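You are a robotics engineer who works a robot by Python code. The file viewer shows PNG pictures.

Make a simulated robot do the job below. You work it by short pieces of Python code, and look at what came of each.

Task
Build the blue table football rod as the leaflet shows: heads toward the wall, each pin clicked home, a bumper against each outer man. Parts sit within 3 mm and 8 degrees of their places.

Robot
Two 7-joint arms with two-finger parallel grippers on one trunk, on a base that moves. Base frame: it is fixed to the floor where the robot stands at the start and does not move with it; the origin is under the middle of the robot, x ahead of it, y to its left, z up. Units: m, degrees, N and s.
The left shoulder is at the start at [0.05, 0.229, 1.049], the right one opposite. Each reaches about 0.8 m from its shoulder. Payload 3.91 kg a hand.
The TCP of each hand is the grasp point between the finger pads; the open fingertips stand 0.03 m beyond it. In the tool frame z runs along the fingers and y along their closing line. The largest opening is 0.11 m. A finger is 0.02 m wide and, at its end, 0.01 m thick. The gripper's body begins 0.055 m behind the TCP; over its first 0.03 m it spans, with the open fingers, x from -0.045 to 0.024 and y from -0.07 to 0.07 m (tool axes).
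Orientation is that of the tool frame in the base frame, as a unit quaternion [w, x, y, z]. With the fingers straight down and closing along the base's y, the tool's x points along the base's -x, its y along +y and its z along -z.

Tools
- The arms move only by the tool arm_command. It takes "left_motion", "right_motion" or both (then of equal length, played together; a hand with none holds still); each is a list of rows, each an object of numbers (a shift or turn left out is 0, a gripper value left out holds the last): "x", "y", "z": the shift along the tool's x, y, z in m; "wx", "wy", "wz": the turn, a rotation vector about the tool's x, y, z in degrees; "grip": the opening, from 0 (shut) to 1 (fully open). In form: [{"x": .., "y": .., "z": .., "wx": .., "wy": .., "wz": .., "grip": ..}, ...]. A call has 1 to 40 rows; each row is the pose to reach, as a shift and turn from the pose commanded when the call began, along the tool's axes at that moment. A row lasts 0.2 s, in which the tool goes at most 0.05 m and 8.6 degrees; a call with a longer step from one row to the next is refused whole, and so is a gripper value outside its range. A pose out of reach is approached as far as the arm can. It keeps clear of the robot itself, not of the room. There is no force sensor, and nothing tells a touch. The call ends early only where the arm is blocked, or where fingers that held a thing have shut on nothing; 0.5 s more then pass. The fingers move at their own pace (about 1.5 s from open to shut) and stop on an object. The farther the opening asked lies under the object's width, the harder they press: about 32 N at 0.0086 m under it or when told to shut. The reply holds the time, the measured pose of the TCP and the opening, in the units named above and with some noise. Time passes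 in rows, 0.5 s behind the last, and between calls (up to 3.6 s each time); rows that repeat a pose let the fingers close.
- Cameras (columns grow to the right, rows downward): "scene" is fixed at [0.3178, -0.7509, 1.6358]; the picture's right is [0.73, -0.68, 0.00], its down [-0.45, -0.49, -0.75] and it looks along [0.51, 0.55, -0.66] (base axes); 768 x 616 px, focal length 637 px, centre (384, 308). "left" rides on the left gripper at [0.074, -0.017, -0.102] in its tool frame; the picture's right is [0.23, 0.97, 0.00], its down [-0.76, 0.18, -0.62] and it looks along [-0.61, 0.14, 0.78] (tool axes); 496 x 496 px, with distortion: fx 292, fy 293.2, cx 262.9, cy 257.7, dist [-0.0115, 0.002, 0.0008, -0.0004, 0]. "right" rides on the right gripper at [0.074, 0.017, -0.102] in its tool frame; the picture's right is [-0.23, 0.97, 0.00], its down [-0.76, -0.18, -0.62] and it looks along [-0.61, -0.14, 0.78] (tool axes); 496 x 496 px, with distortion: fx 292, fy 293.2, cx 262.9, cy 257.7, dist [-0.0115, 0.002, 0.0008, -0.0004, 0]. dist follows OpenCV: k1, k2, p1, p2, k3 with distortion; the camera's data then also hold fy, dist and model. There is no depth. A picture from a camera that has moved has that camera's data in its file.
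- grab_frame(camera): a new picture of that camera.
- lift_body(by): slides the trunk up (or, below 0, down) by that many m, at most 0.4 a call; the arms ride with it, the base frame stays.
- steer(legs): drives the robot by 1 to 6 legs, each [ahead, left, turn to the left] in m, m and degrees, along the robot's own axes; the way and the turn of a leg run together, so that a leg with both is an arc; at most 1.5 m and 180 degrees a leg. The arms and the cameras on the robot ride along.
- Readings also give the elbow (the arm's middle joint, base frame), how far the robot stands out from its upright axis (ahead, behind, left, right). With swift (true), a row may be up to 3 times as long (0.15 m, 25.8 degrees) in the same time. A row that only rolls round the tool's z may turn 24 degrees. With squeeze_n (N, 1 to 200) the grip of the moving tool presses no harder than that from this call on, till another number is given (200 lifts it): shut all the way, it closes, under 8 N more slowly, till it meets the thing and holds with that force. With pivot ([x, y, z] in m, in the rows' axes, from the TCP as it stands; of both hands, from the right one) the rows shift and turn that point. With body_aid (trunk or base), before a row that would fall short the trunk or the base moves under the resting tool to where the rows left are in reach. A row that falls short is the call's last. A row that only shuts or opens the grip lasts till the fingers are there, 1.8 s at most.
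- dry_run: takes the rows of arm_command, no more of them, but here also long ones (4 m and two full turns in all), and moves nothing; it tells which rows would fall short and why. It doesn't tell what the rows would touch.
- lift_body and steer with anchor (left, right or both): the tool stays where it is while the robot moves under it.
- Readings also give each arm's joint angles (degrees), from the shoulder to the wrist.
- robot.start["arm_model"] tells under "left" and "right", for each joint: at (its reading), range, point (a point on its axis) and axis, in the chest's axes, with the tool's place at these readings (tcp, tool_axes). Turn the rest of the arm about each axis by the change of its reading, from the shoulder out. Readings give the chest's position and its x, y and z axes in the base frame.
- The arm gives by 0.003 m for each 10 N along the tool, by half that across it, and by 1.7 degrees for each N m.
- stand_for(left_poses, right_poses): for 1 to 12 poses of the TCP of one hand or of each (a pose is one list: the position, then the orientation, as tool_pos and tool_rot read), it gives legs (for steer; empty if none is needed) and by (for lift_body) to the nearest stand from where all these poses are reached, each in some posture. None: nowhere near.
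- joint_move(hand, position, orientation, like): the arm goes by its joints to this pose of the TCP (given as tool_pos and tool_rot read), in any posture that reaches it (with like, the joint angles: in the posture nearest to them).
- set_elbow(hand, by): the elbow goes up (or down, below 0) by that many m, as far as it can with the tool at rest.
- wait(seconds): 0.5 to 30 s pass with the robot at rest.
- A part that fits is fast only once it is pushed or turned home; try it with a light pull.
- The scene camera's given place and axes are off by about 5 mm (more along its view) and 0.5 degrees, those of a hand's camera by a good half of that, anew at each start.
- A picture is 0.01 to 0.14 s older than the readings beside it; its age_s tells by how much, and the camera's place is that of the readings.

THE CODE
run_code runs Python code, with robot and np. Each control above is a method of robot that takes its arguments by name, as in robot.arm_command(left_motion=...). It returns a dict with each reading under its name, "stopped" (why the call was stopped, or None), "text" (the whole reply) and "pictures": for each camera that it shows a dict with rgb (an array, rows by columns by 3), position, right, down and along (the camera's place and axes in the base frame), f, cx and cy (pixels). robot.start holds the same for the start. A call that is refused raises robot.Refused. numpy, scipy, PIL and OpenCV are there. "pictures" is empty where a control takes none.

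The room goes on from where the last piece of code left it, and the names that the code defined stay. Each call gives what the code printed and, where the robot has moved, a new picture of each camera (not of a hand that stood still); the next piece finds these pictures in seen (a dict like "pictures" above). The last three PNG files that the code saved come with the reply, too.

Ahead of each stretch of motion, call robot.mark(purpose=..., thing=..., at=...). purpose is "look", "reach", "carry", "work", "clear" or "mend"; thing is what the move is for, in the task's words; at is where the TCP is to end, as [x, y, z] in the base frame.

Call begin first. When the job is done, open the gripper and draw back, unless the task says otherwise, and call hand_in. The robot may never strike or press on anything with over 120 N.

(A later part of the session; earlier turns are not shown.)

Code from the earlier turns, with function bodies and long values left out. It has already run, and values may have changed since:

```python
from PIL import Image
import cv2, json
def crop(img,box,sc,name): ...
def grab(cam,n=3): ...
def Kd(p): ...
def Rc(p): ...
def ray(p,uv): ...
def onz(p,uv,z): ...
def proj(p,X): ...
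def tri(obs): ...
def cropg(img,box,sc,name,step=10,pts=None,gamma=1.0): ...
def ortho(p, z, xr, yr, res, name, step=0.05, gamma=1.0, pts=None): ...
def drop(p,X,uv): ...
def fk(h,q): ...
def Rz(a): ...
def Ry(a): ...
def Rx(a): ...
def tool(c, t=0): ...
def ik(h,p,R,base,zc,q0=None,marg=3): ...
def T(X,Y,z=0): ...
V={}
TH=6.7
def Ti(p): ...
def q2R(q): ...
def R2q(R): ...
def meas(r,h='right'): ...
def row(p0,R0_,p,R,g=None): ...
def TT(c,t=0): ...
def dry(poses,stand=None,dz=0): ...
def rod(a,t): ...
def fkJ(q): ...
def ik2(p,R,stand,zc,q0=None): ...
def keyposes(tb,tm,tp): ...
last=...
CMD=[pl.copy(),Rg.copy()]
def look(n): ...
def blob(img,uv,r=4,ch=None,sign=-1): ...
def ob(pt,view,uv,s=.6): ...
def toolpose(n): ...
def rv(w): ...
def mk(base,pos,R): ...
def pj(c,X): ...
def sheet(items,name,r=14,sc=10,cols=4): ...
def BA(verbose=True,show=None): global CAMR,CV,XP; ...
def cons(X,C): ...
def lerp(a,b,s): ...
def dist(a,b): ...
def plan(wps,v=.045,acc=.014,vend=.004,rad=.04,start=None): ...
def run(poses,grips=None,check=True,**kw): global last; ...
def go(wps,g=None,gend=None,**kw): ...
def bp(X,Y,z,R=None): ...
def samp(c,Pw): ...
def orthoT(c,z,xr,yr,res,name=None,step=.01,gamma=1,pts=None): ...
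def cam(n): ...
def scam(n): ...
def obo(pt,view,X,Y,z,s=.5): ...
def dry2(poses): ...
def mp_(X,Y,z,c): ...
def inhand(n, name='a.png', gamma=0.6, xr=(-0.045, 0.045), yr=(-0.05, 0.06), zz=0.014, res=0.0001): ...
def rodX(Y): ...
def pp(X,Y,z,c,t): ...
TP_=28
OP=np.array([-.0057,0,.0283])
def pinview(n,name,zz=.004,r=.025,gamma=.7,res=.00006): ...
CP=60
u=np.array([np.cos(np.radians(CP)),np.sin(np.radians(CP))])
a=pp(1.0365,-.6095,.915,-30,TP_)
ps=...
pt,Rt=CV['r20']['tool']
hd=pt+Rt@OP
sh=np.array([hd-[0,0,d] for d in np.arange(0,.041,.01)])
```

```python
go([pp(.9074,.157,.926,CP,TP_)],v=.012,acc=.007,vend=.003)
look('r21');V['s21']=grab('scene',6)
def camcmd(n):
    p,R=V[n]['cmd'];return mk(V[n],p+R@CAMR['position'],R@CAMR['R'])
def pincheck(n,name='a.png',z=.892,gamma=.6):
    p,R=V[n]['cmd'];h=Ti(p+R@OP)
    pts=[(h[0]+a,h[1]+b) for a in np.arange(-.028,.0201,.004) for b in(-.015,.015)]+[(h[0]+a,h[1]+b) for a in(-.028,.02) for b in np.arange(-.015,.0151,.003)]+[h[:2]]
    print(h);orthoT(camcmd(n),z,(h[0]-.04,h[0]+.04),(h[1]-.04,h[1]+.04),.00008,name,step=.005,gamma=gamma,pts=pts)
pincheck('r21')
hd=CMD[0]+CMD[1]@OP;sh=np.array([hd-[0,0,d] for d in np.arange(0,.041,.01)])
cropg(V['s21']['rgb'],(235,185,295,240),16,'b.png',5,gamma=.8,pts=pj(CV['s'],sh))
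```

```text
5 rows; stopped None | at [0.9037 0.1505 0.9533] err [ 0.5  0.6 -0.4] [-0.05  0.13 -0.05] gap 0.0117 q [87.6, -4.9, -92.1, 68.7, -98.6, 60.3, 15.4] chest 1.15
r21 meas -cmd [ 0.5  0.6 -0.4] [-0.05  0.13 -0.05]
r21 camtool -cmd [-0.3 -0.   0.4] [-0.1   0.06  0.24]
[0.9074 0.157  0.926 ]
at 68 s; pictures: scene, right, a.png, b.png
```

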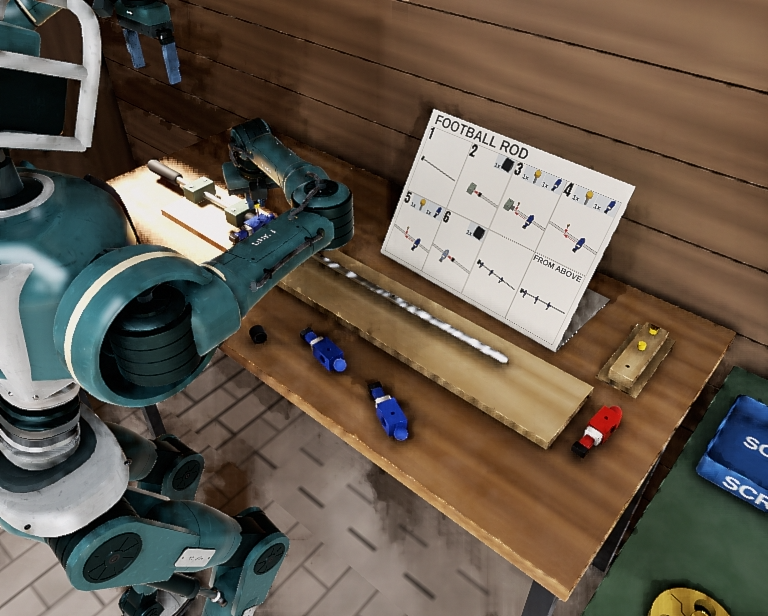

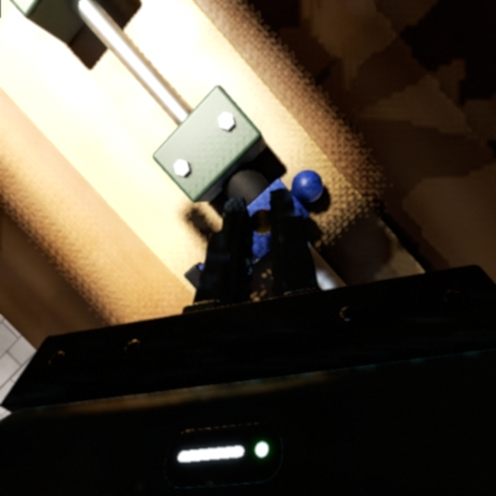

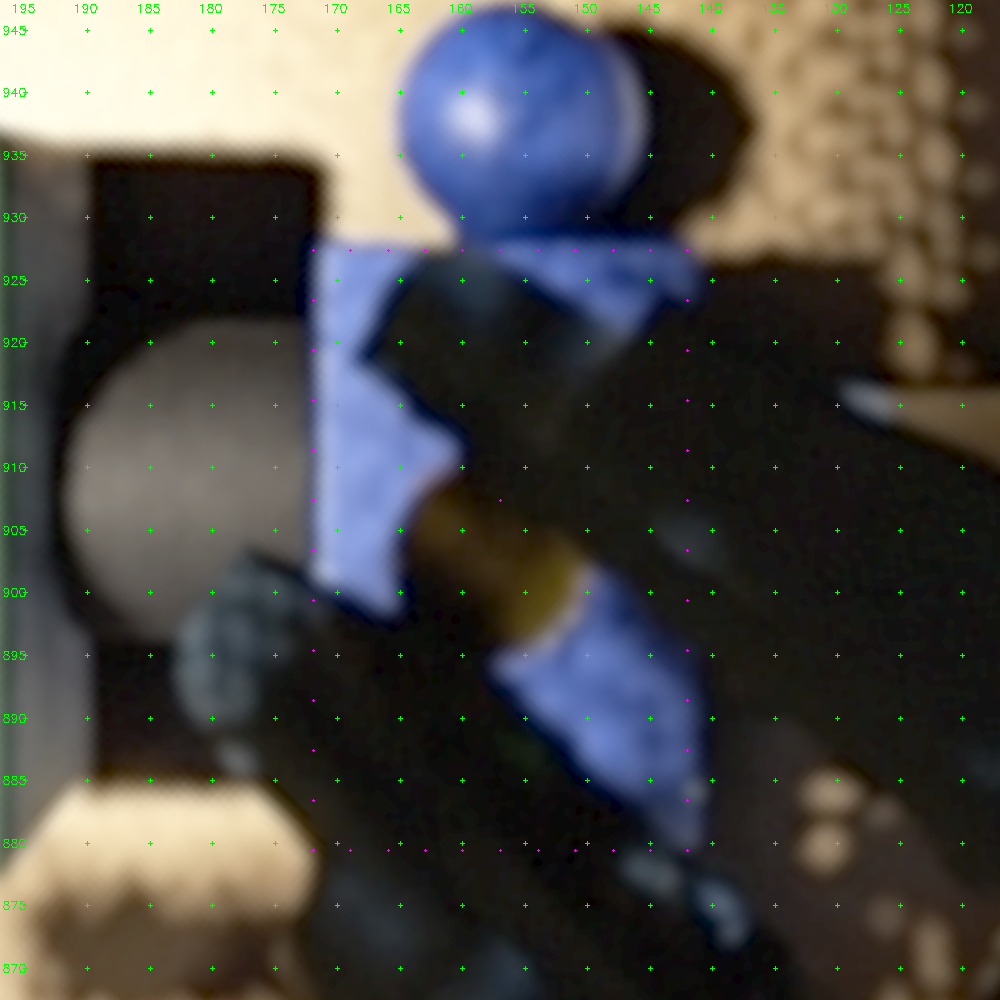

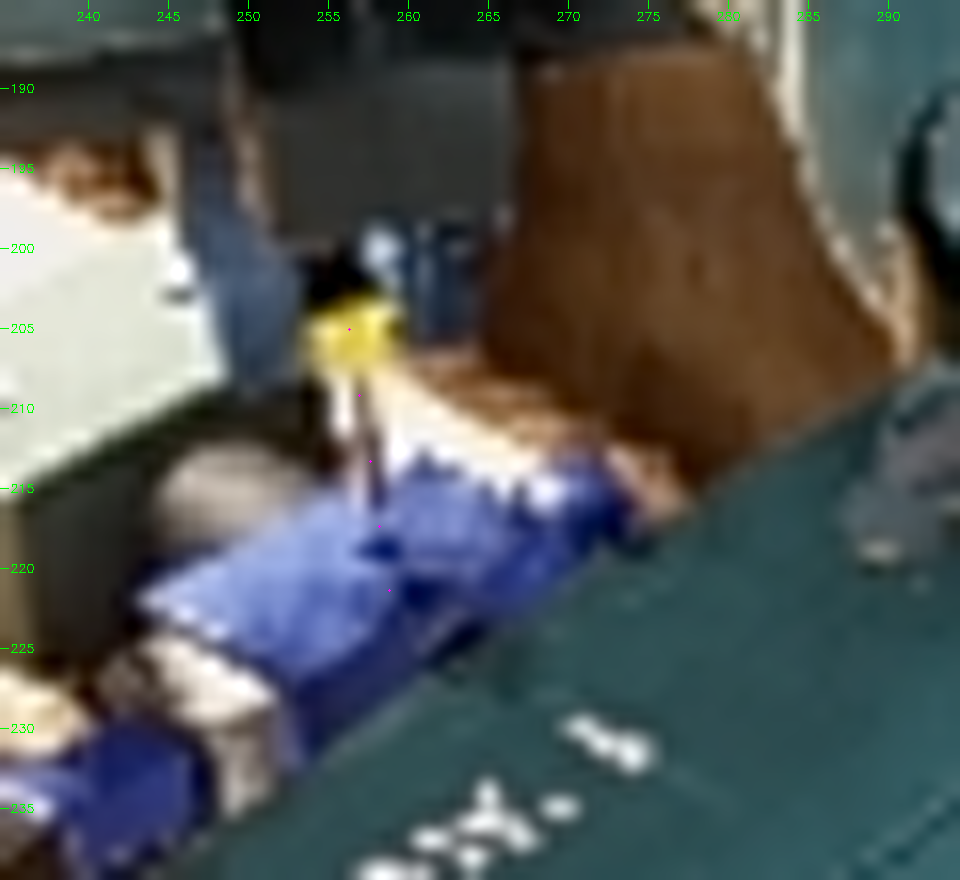

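```python
robot.mark(purpose='work',thing='first pin',at=pp(.9078,.1565,.895,CP,TP_)[0].tolist())
run([pp(.9078,.1565,z,CP,TP_) for z in(.924,.921,.918,.915,.912,.909,.906,.903)])
look('r22');V['s22']=grab('scene',6)
pincheck('r22')
def scenepin(n,name,sc=16):
    hd=CMD[0]+CMD[1]@OP;sh=np.array([hd-[0,0,d] for d in np.arange(0,.031,.01)]);uv=pj(CV['s'],sh);u,v=uv[0].astype(int)
    cropg(V[n]['rgb'],(u-25,v-25,u+30,v+25),sc,name,5,gamma=.8,pts=uv)
scenepin('s22','b.png')
```

```text
8 rows; stopped None | at [0.9039 0.1485 0.9336] err [ 0.2 -0.9  2.9] [ 0.04 -0.11  0.07] gap 0.0117 q [85.6, -4.9, -93.5, 68.4, -100.3, 58.2, 15.6] chest 1.15
r22 meas -cmd [ 0.2 -0.9  2.9] [ 0.04 -0.11  0.07]
r22 camtool -cmd [-0.3  0.4  1.8] [ 0.04 -0.17  0.16]
[0.9078 0.1565 0.903 ]
at 70 s; pictures: scene, right, a.png, b.png
```

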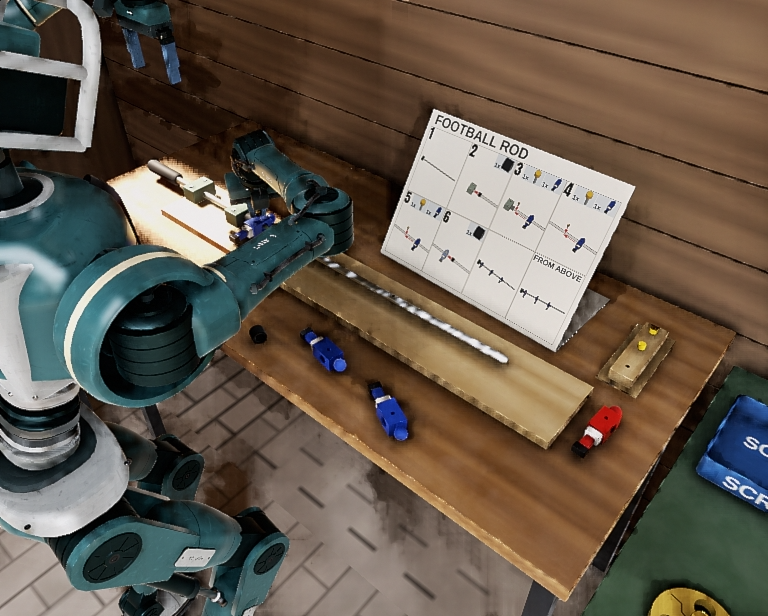

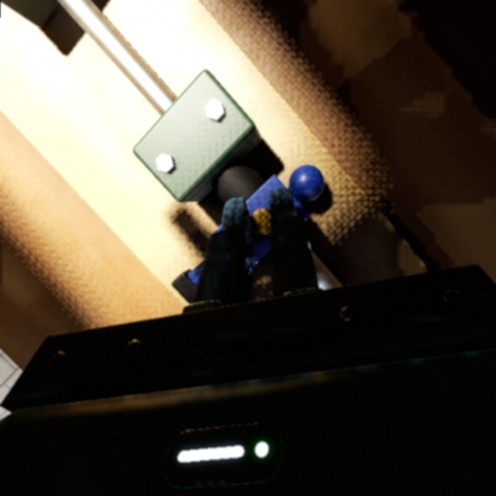

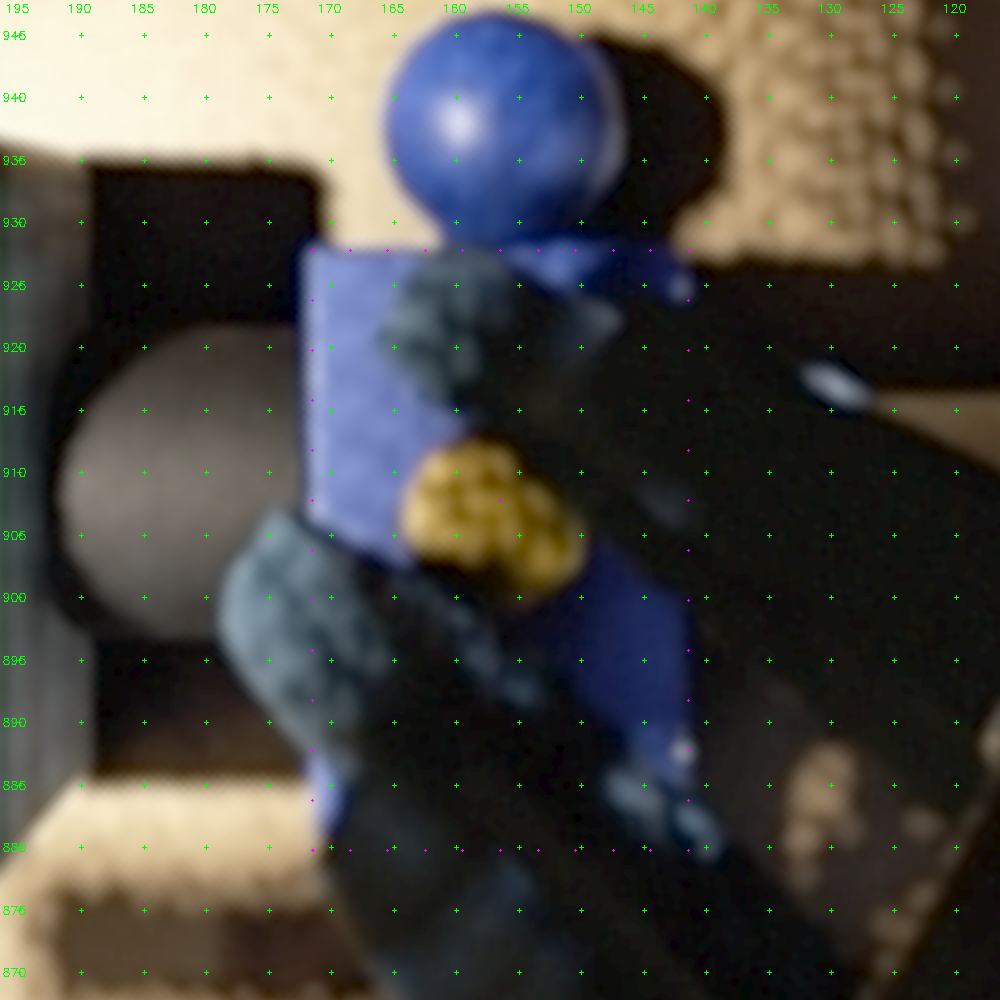

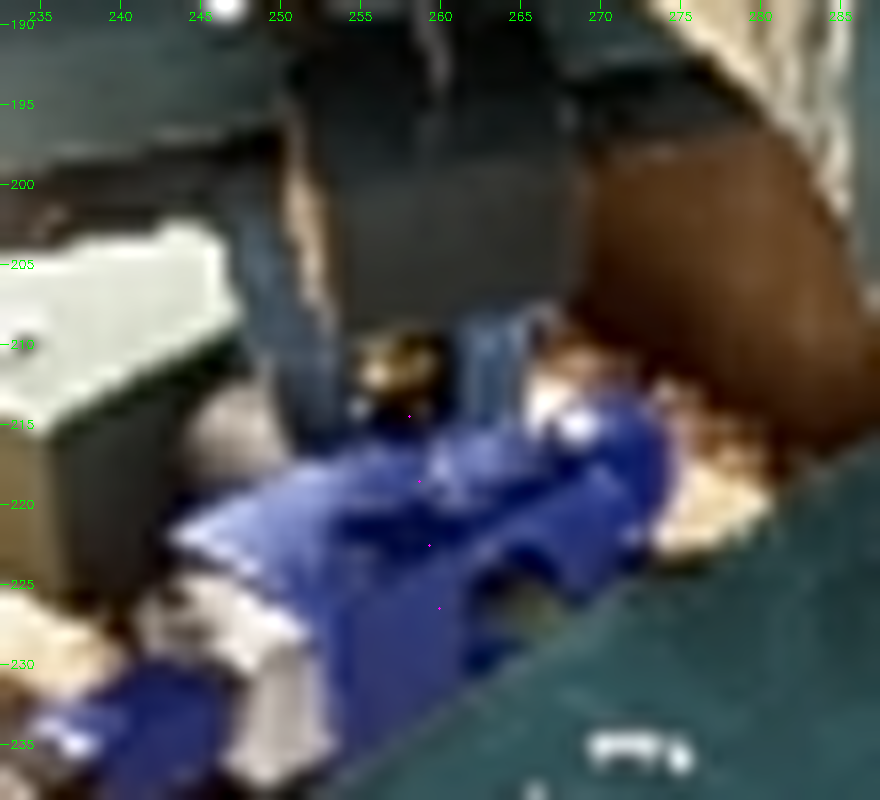

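```python
run([pp(.9078,.1565,z,CP,TP_) for z in(.901,.899,.897,.895)])
look('r23');V['s23']=grab('scene',6)
pincheck('r23');scenepin('s23','b.png')
```

```text
4 rows; stopped None | at [0.9028 0.1487 0.9275] err [-0.9 -0.7  4.8] [ 0.11 -0.07  0.19] gap 0.0117 q [85.0, -5.0, -93.8, 68.0, -100.5, 57.7, 15.3] chest 1.1503
r23 meas -cmd [-0.9 -0.7  4.8] [ 0.11 -0.07  0.19]
r23 camtool -cmd [-0.8 -0.5  5.3] [ 0.11 -0.15  0.1 ]
[0.9078 0.1565 0.895 ]
at 71 s; pictures: scene, right, a.png, b.png
```

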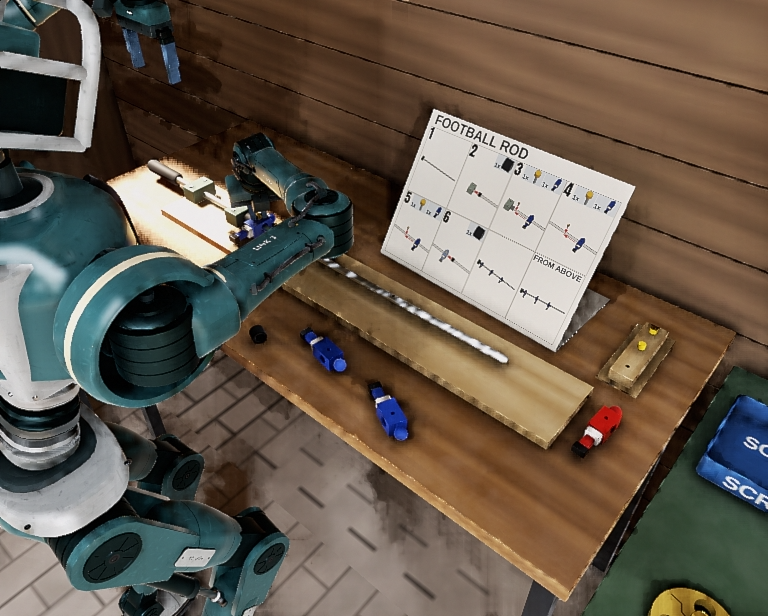

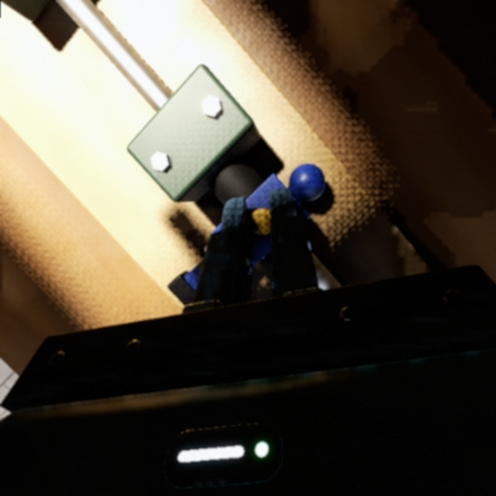

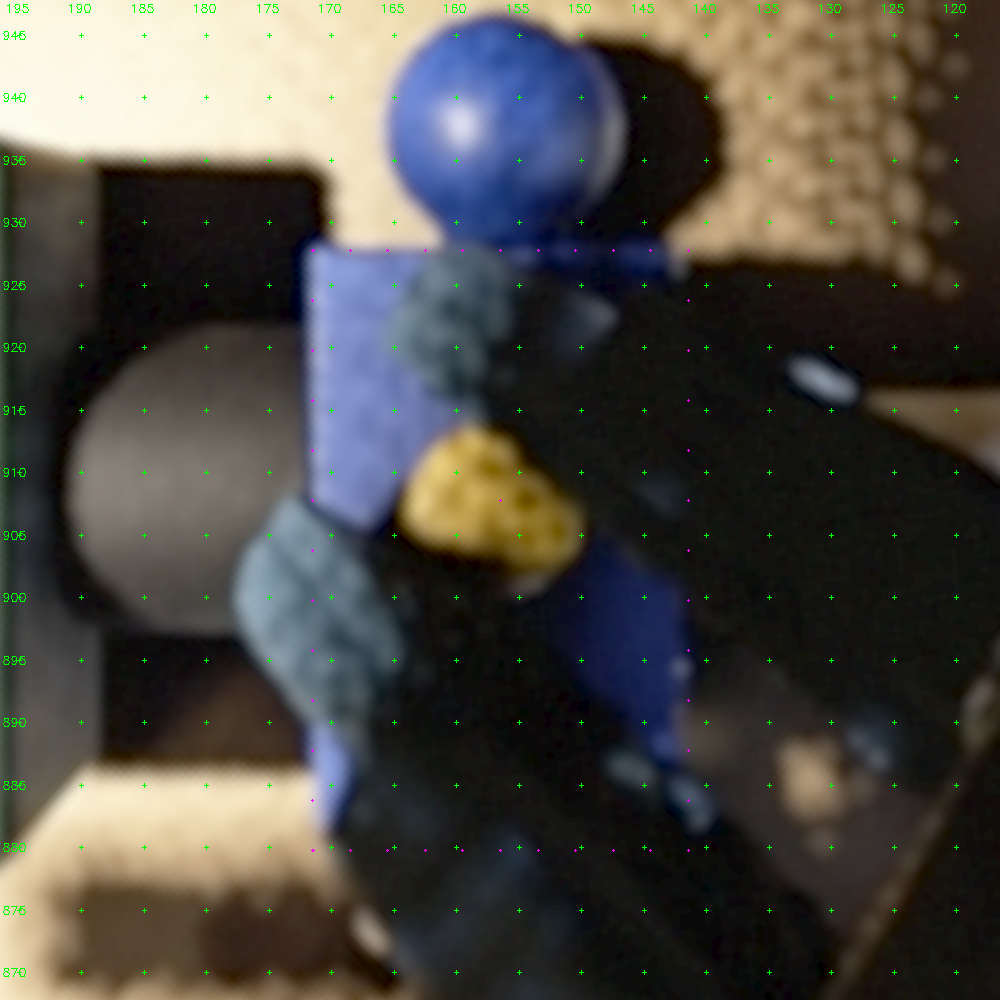

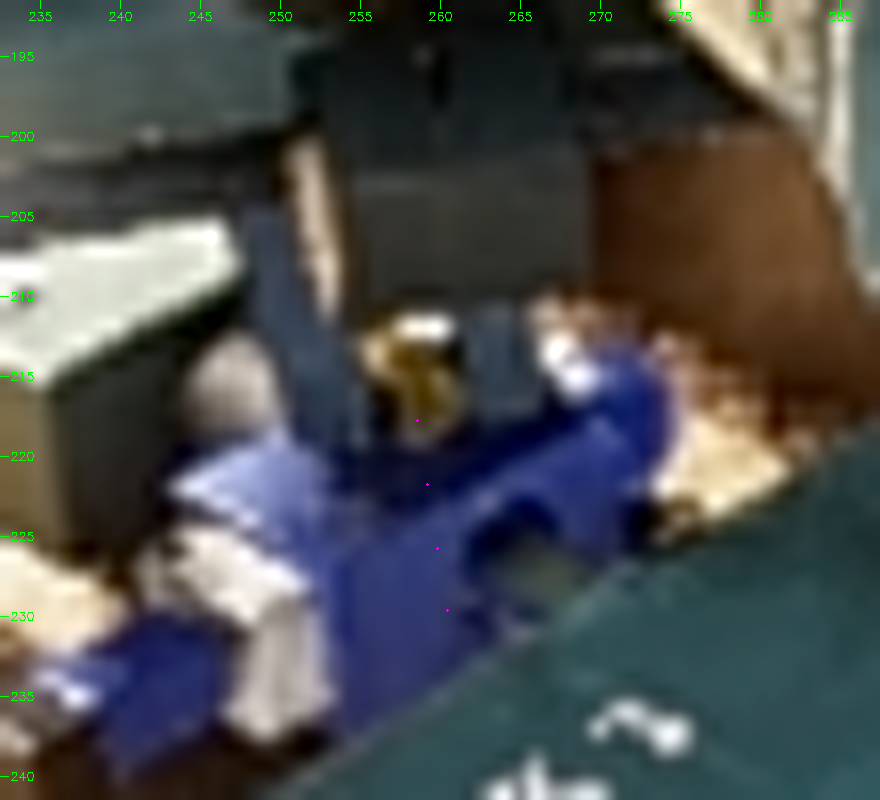

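```python
run([pp(.9079,.1566,z,CP,TP_) for z in(.8933,.8916,.890)])
look('r24');V['s24']=grab('scene',6)
pincheck('r24');scenepin('s24','b.png')
def headz(n):
    p,R,_=toolpose(n);q=V[n]['q'];a,b,_,_=fkJ(np.array(q));return round((p+R@OP)[2],4),round((a+b@OP)[2]+1.15,4)
for n in('r21','r22','r23','r24'):print(n,headz(n))
```

```text
3 rows; stopped None | at [0.9032 0.1488 0.9259] err [-0.5 -0.6  8.2] [ 0.15 -0.09  0.16] gap 0.0117 q [84.8, -5.0, -93.9, 67.9, -100.6, 57.5, 15.2] chest 1.1504
r24 meas -cmd [-0.5 -0.6  8.2] [ 0.15 -0.09  0.16]
r24 camtool -cmd [-0.6 -1.6  8.5] [ 0.13 -0.23  0.08]
[0.9079 0.1566 0.89  ]
r21 (np.float64(0.926), np.float64(0.9265))
r22 (np.float64(0.9054), np.float64(0.9055))
r23 (np.float64(0.9001), np.float64(0.8996))
r24 (np.float64(0.8984), np.float64(0.8977))
at 72 s; pictures: scene, a.png, b.png
```

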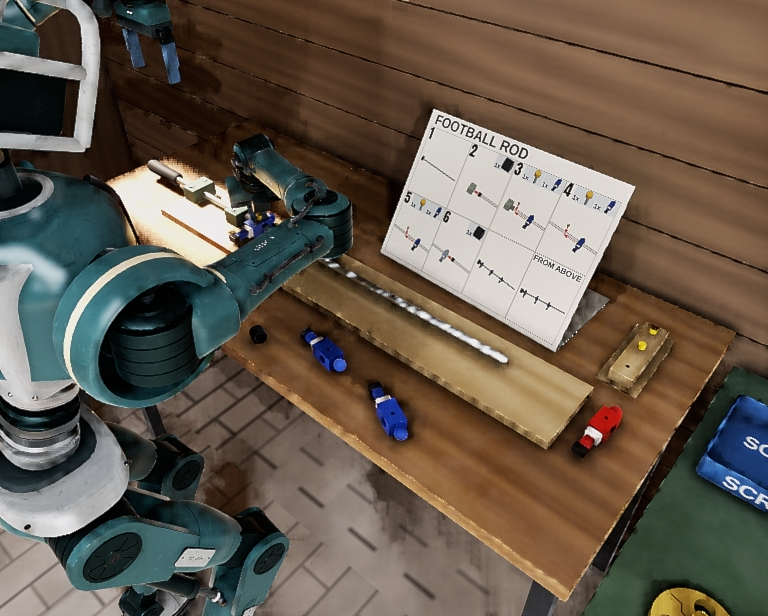

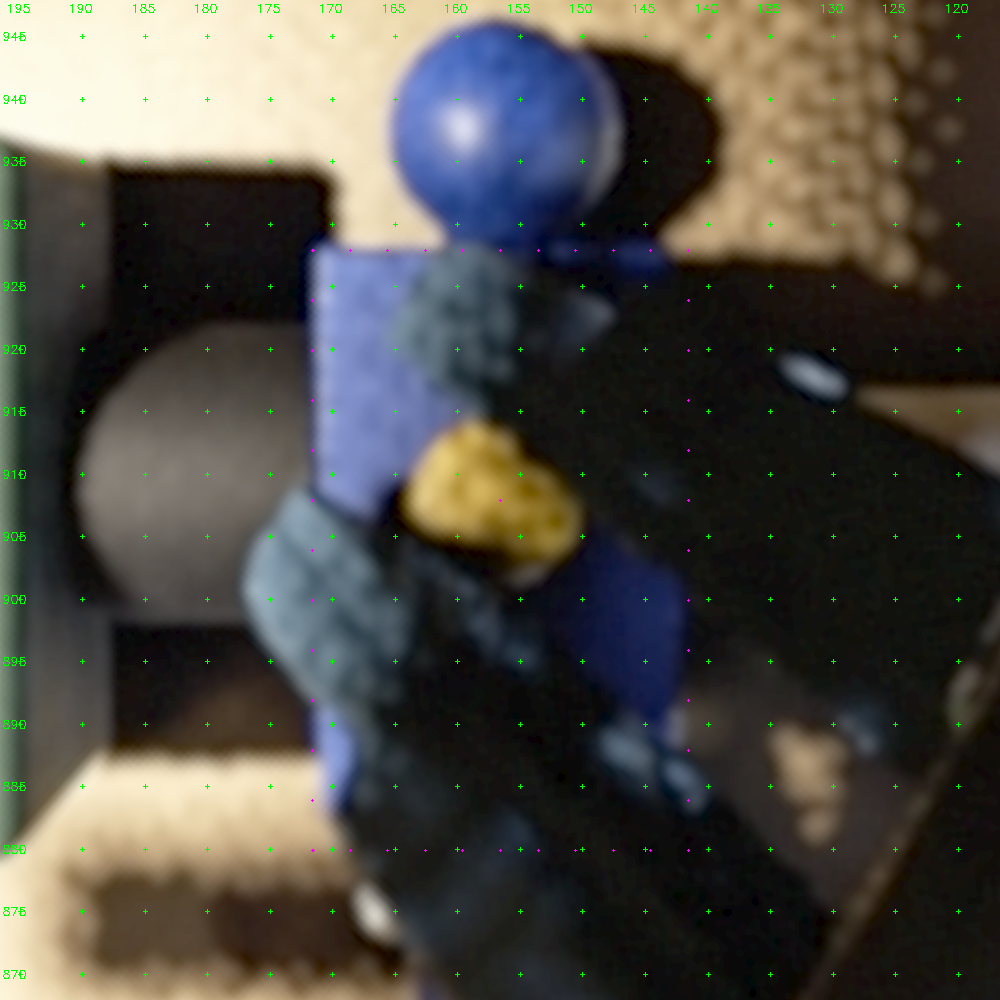

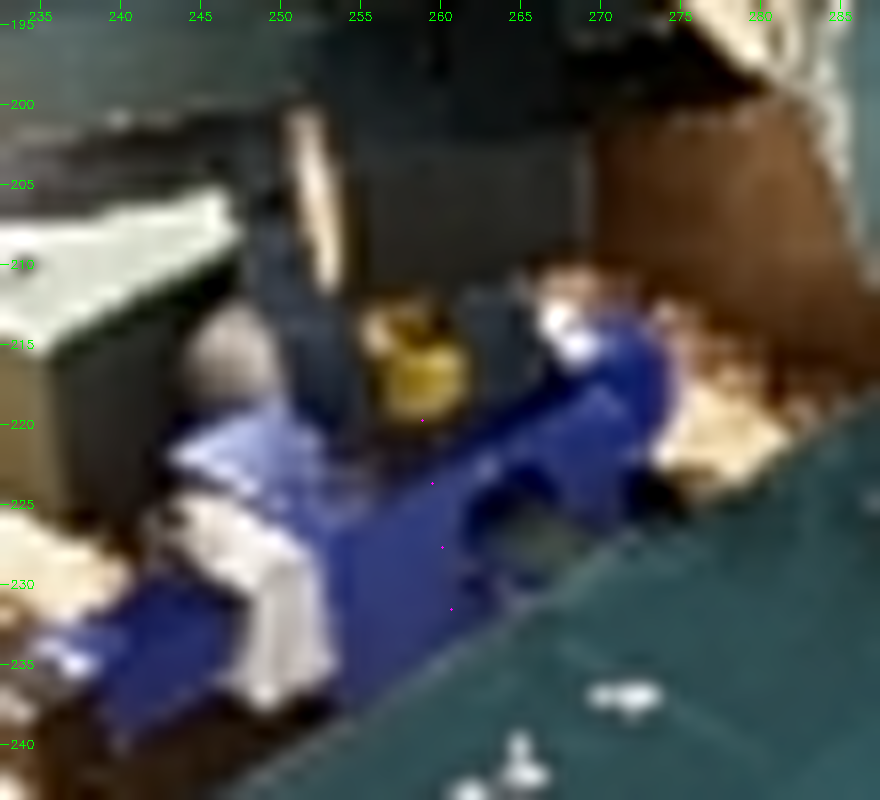

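```python
run([pp(.9079,.1566,z,CP,TP_) for z in(.8885,.887)])
look('r25');print(headz('r25'))
def relz(n0,n1,z,box):
    # height change of the camera between two views, from the scale of a level patch
    c0=cam(n0);c1=dict(c0);c1['rgb']=V[n1]['rgb'];res=.0003
    xs=np.arange(box[0],box[1],res);ys=np.arange(box[2],box[3],res);Y,X=np.meshgrid(ys,xs);Pw=np.stack([X,Y,X*0+z],-1)@Rz(TH).T
    g=lambda c:cv2.GaussianBlur(samp(c,Pw).astype(np.float32).mean(2),(0,0),1.5)
    a=g(c0);a=(a-a.mean())/a.std()
    def f(d):
        c1['position']=c0['position']+T(*(d/1e3));b=g(c1);return ((b-b.mean())/b.std()-a).ravel()
    d0=Ti(cam(n1)['position']-c0['position'])*1e3
    for it in range(8):
        r0=f(d0);J=np.stack([(f(d0+e*.3)-f(d0-e*.3))/.6 for e in np.eye(3)],1);d0=d0-np.linalg.lstsq(J,r0,rcond=None)[0]
    return d0.round(2),round(float(np.std(r0)),3)
BK=(.872,.943,.197,.245)
for a,b in(('r22','r23'),('r23','r24'),('r24','r25')):print(a,b,relz(a,b,.899,BK))
```

```text
2 rows; stopped None | at [0.9032 0.1487 0.9257] err [-0.6 -0.7 11. ] [ 0.35 -0.23  0.15] gap 0.0117 q [84.7, -5.0, -93.9, 68.0, -100.8, 57.3, 15.3] chest 1.1505
r25 meas -cmd [-0.6 -0.7 11. ] [ 0.35 -0.23  0.15]
r25 camtool -cmd [-0.5 -0.2 11. ] [ 0.36 -0.33  0.19]
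(np.float64(0.8981), np.float64(0.8973))
r22 r23 (array([-0.1 , -0.11, -5.75]), 0.11)
r23 r24 (array([-0.01,  0.02, -1.29]), 0.068)
r24 r25 (array([-0.02,  0.  , -0.03]), 0.061)
at 72 s; pictures: scene
```

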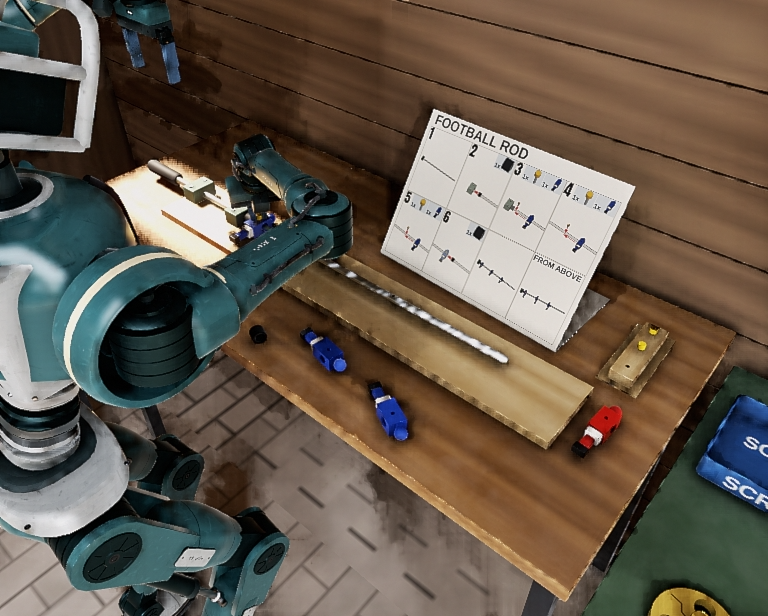

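```python
run([pp(.9078,.1565,z,CP,TP_) for z in(.892,.897,.900,.902)])
look('r26');print(headz('r26'),relz('r25','r26',.899,BK))
```

```text
4 rows; stopped None | at [0.9038 0.1492 0.926 ] err [ 0.1 -0.2 -3.7] [-0.02  0.51  0.13] gap 0.0117 q [85.0, -5.1, -93.7, 67.7, -100.0, 58.2, 14.9] chest 1.1493
r26 meas -cmd [ 0.1 -0.2 -3.7] [-0.02  0.51  0.13]
r26 camtool -cmd [ 0.  -0.1 -3.9] [-0.09  0.43  0.17]
(np.float64(0.8982), np.float64(0.8992)) (array([ 0.12,  0.12, -0.23]), 0.099)
at 73 s; pictures: scene
```

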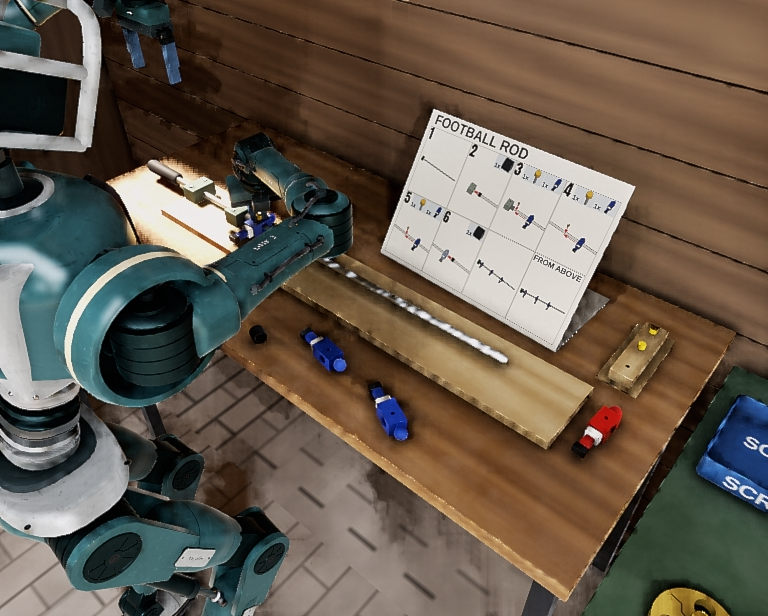

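```python
def OMt(t,x=.0225):
    r=np.radians(t);return np.array([x,0,(.03*np.cos(r)+.01*abs(np.sin(r))-.009+x*np.sin(r))/np.cos(r)])
def mq(X,Y,z,c,t): R=TT(c,t);return (T(X,Y,z)-R@OMt(t),R)
tl=[orthoT(CV['r4'],.8745,(.67,.79),yr,.0002,gamma=.6) for yr in((-.26,-.13),(-.43,-.30))];Image.fromarray(np.hstack(tl)).save('a.png')
for nm,(X,Y,c_) in dict(m1=(.740,-.2127,-99.6),m2=(.706,-.383,-115.8)).items():
  for t in (0,10,20):
    print(nm,t,ik2(*mq(X,Y,.86,c_,t),(0.398,-0.025,-0.3),1.15,[80,40,-90,120,-110,80,165])[0],dry2([pp(.9,.15,.95,60,28),mq(.85,-.05,.95,-20,t),mq(X,Y,.92,c_,t),mq(X,Y,.86,c_,t),mq(X,Y,.92,c_,t),mq(.91,-.487,.92,0,t),mq(.91,-.487,.878,0,t),mq(.908,-.028,.878,0,t)]))
```

```text
m1 0 [  61.   48.  -74.  126. -109.   96.  173.] every row is in reach
m1 10 [  98.   38. -115.  122.  -95.   80. -177.] right hand would fall short: row 4, 5 (row 4: joint 3, 7 at its end (1 is at the shoulder); short by 0.047 m and 0.0 degrees; another posture of the arm reaches the last pose; with body_aid the robot looks for a place from which the rows are in reach)
m1 20 [  98.   29. -116.  118.  -92.   87. -174.] right hand would fall short: row 4, 5 (row 4: joint 3, 7 at its end (1 is at the shoulder); short by 0.048 m and 0.0 degrees; another posture of the arm reaches the last pose; with body_aid the robot looks for a place from which the rows are in reach)
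m2 0 [  52.   83.  -67.  129. -103.   81.  161.] every row is in reach
m2 10 [  62.   76.  -77.  128. -106.   93.  167.] every row is in reach
m2 20 [  74.   68.  -91.  125. -106.  101.  174.] every row is in reach
at 73 s; pictures: scene, a.png
```

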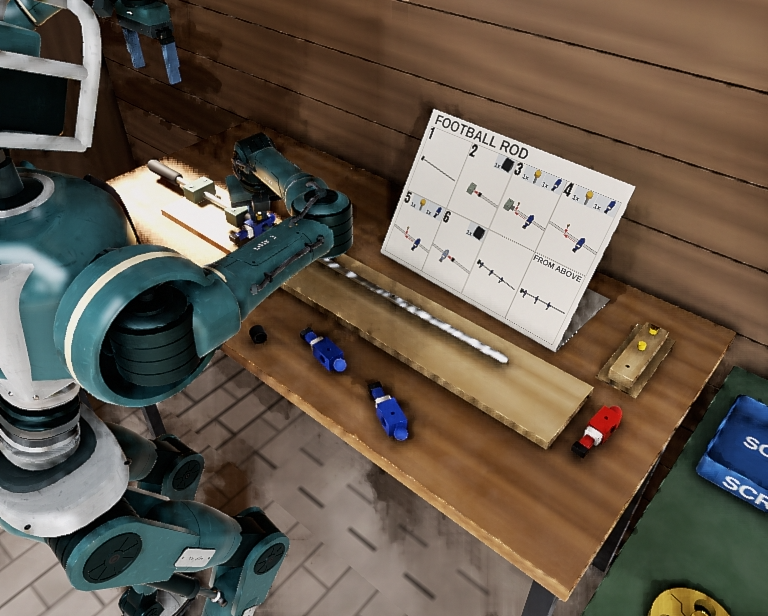

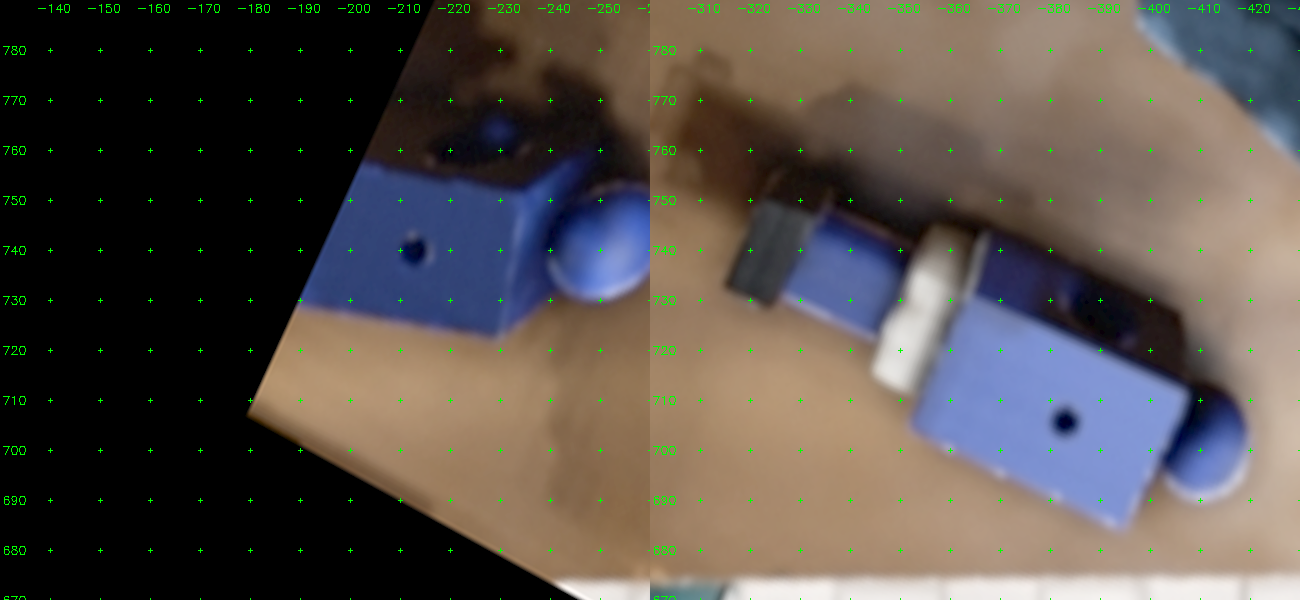

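```python
X,Y,c_=.740,-.2127,-99.5
res={}
for t in (0,-5):
    res[t]=dry2([pp(.9,.15,.95,60,28),mq(.85,-.05,.95,-20,t),mq(X,Y,.91,c_-3,t),mq(X,Y,.86,c_-3,t),mq(X,Y,.92,c_,t),mq(.91,-.487,.92,0,t),mq(.91,-.487,.878,0,t),mq(.908,-.028,.878,0,t)]);print(t,res[t])
TM=0 if 'every' in res[0] else -5
assert 'every' in res[TM]
OM=OMt(TM);print(TM,OM)
p1=pp(.9078,.1565,.8985,CP,TP_)
robot.mark(purpose='clear',thing='first pin',at=(p1[0]+[0,0,.05]).tolist())
run([p1,p1],{1:.03/.11})
robot.mark(purpose='reach',thing='second blue man',at=mp_(X,Y,.8603,c_)[0].tolist())
go([pp(.903,.15,.955,58,28),mq(.83,-.05,.95,-20,10),mp_(X,Y,.91,c_)],g=.05)
look('r27')
orthoT(cam('r27'),.8745,(.69,.79),(-.27,-.14),.00013,'a.png',gamma=.6)
V['s27']=grab('scene',6);cropg(V['s27']['rgb'],(225,190,295,250),14,'b.png',5,gamma=.8)
V['l27']=grab('left',6);cropg(V['l27']['rgb'],(60,50,150,135),10,'c.png',5,gamma=.7)
```

```text
0 every row is in reach
-5 every row is in reach
0 [0.0225 0.     0.021 ]
2 rows; stopped None | at [0.9051 0.1501 0.9275] err [1.4 0.8 1.3] [0.19 0.09 0.13] gap 0.0307 q [85.0, -5.1, -93.6, 67.7, -100.3, 57.8, 15.0] chest 1.1496
26 rows; stopped None | at [ 0.7453 -0.1923  0.9316] err [ 1.5 -1.8  0.6] [ 0.    0.   -0.12] gap 0.0507 q [53.5, 43.1, -54.8, 127.6, -106.5, 111.7, 172.6] chest 1.1478
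r27 meas -cmd [ 1.5 -1.8  0.6] [ 0.    0.   -0.12]
r27 camtool -cmd [1.4 0.3 0.2] [-0.02  0.05  0.03]
at 80 s; pictures: scene, right, a.png, b.png, c.png
```

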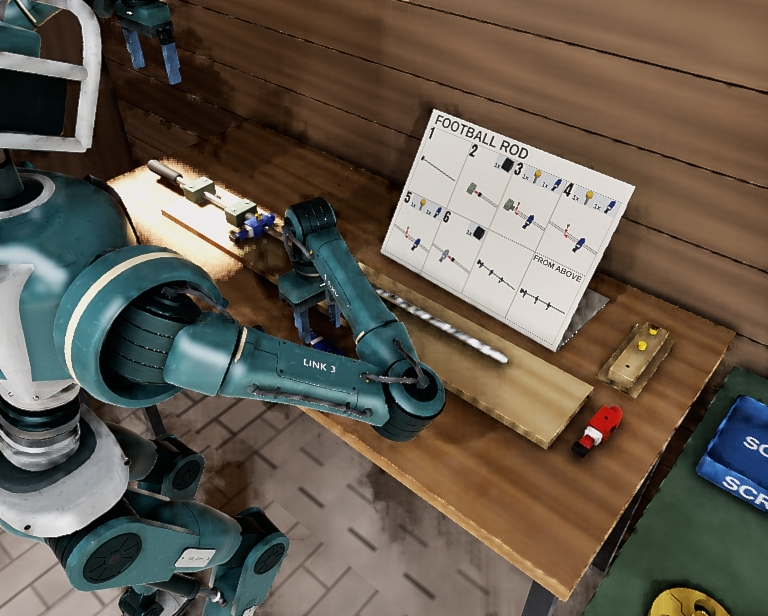

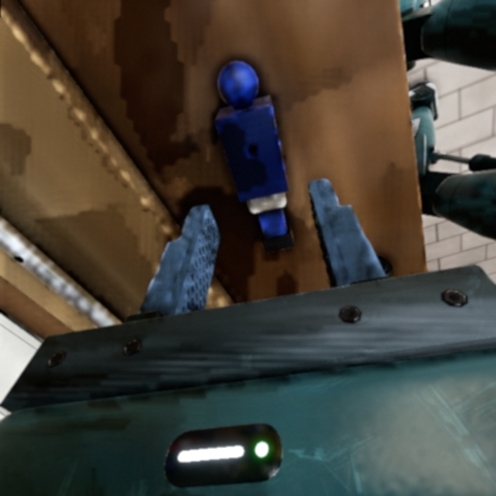

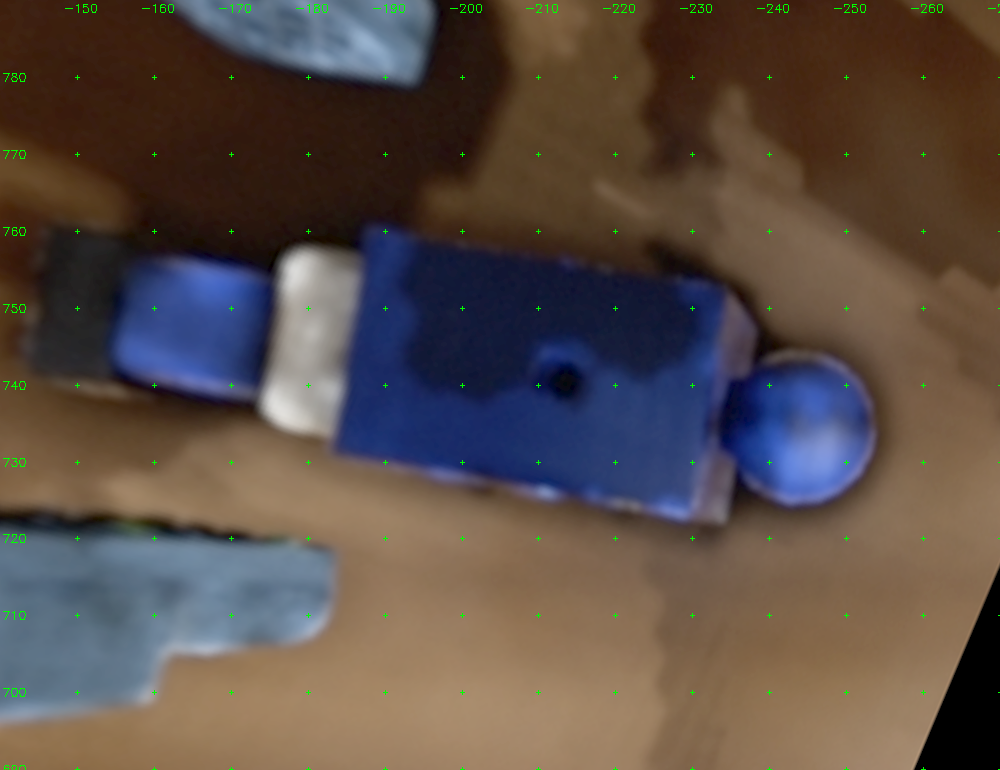

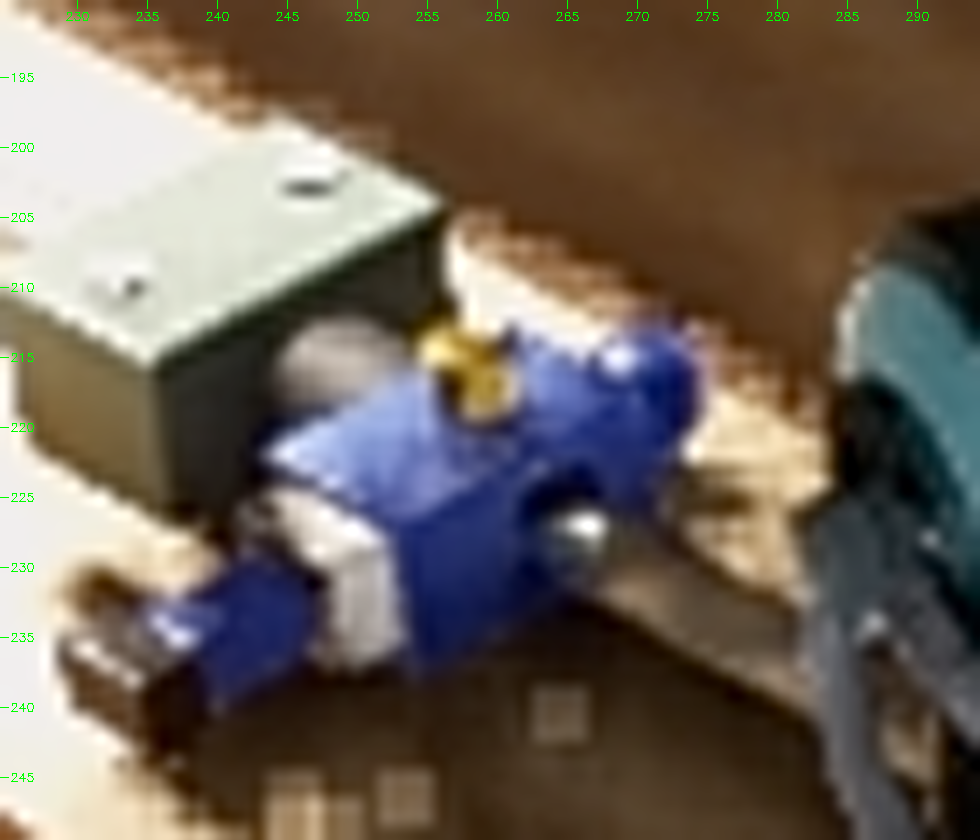

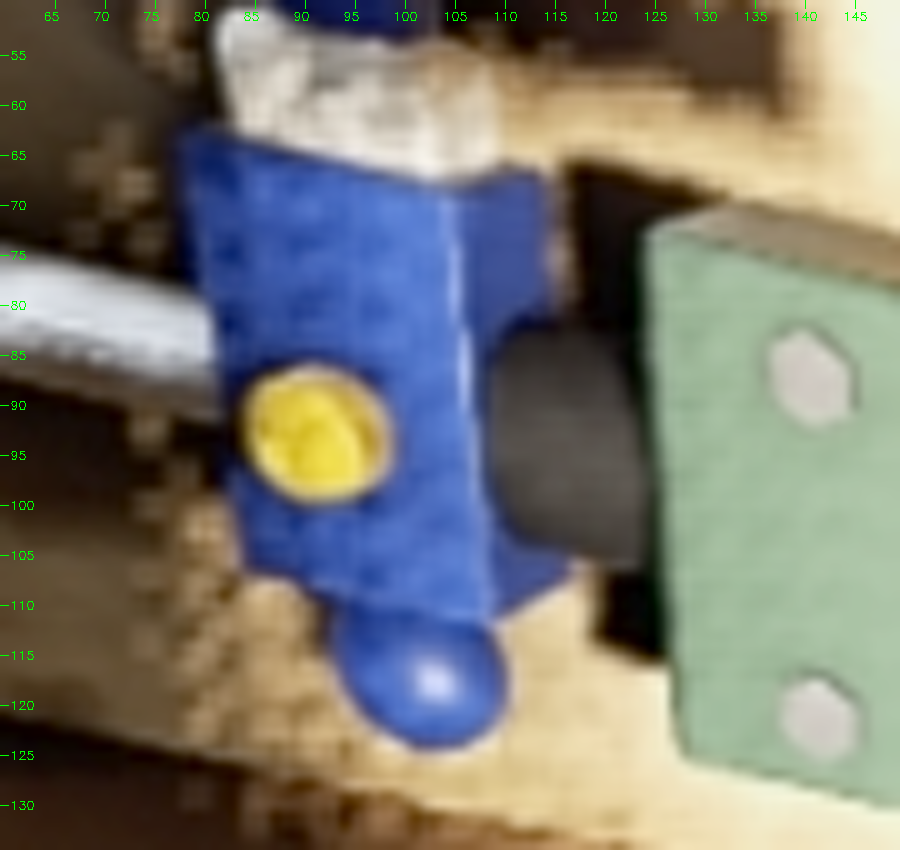

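```python
print(Ti(last['right_elbow']))
TM=-6;OM=OMt(TM)
go([mp_(.7393,-.2125,.8601,-99.6)],g=.046,gend=0,v=.016,acc=.008,vend=.003)
print(Ti(last['right_elbow']))
look('r28');c=inhand('r28')
```

```text
[ 0.6458 -0.4517  1.0179]
8 rows; stopped None | at [ 0.7421 -0.1914  0.8814] err [-0.6  1.1 -0.6] [ 0.16 -0.04  0.06] gap 0.0295 q [47.6, 49.3, -59.3, 127.7, -112.0, 96.6, 167.9] chest 1.1503
[ 0.614  -0.4783  1.0133]
r28 meas -cmd [-0.6  1.1 -0.6] [ 0.16 -0.04  0.06]
r28 camtool -cmd [0.3 1.9 1.2] [ 0.13 -0.08  0.02]
at 82 s; pictures: scene, right, a.png
```

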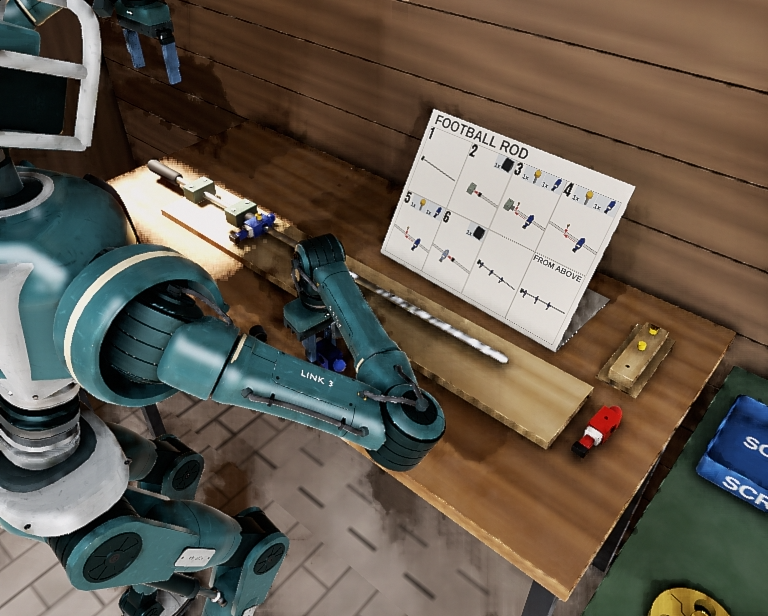

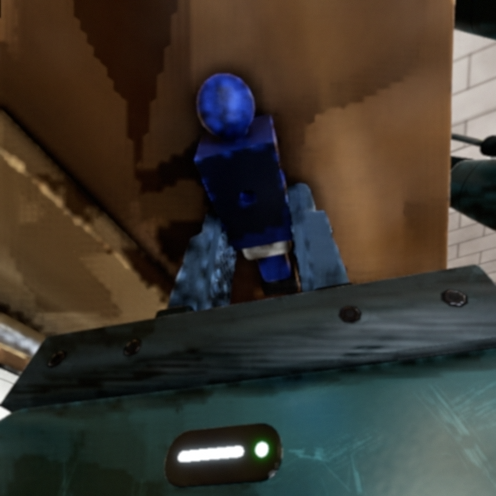

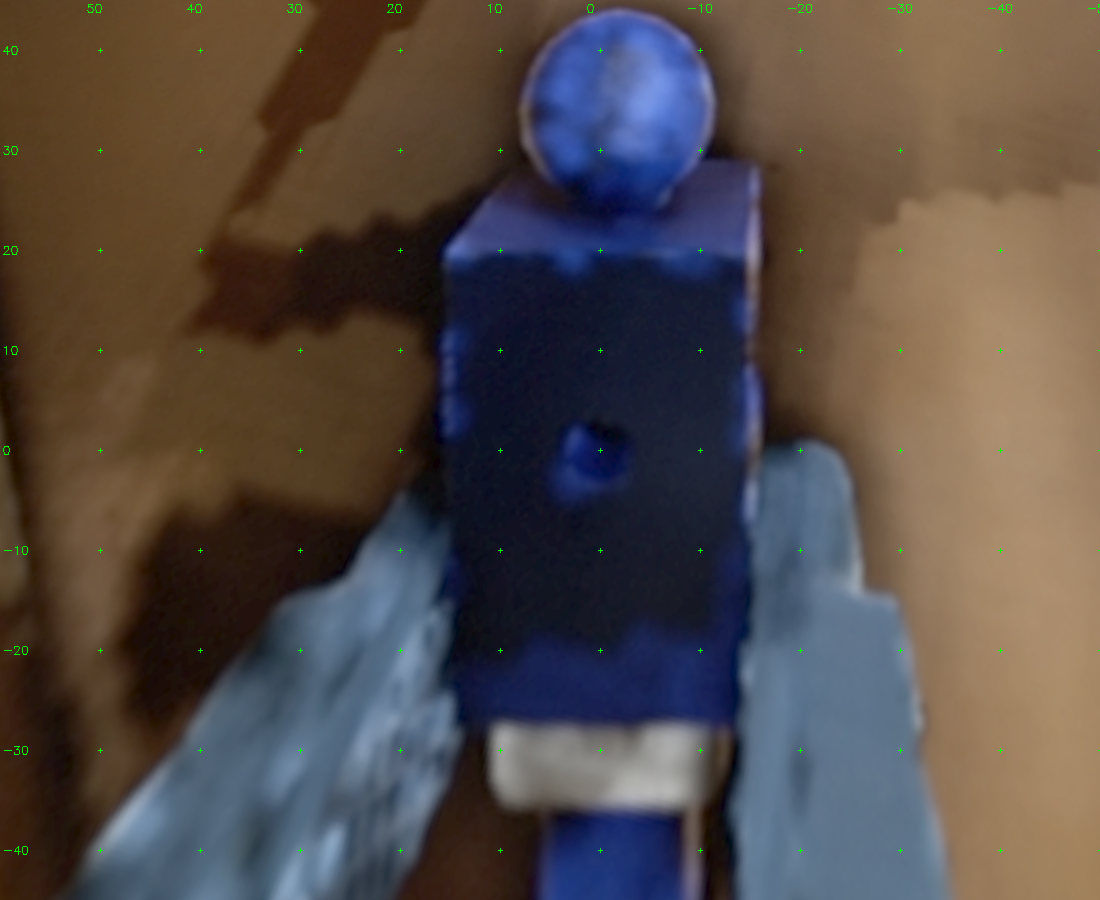

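```python
CM=.2;ZM=.8782
robot.mark(purpose='carry',thing='second blue man',at=mp_(.9096,-.485,ZM,CM)[0].tolist())
go([mp_(.745,-.22,.92,-95),mp_(.9096,-.492,.925,-4),mp_(.9096,-.485,ZM,CM)],rad=.035,vend=.003)
look('r29')
c=inhand('r29',yr=(-.03,.08));c=inhand('r29','b.png',yr=(-.03,.08),xr=(-.02,.02),zz=0)
```

```text
18 rows; stopped None | at [ 0.8896 -0.4849  0.8997] err [ 0.3  0.2 -0.4] [-0.09 -0.02  0.22] gap 0.0292 q [62.2, 57.8, -57.0, 70.8, -105.9, 99.4, 7.7] chest 1.1503
r29 meas -cmd [ 0.3  0.2 -0.4] [-0.09 -0.02  0.22]
r29 camtool -cmd [ 0.5 -0.3  0. ] [-0.04 -0.11  0.17]
at 86 s; pictures: scene, right, a.png, b.png
```

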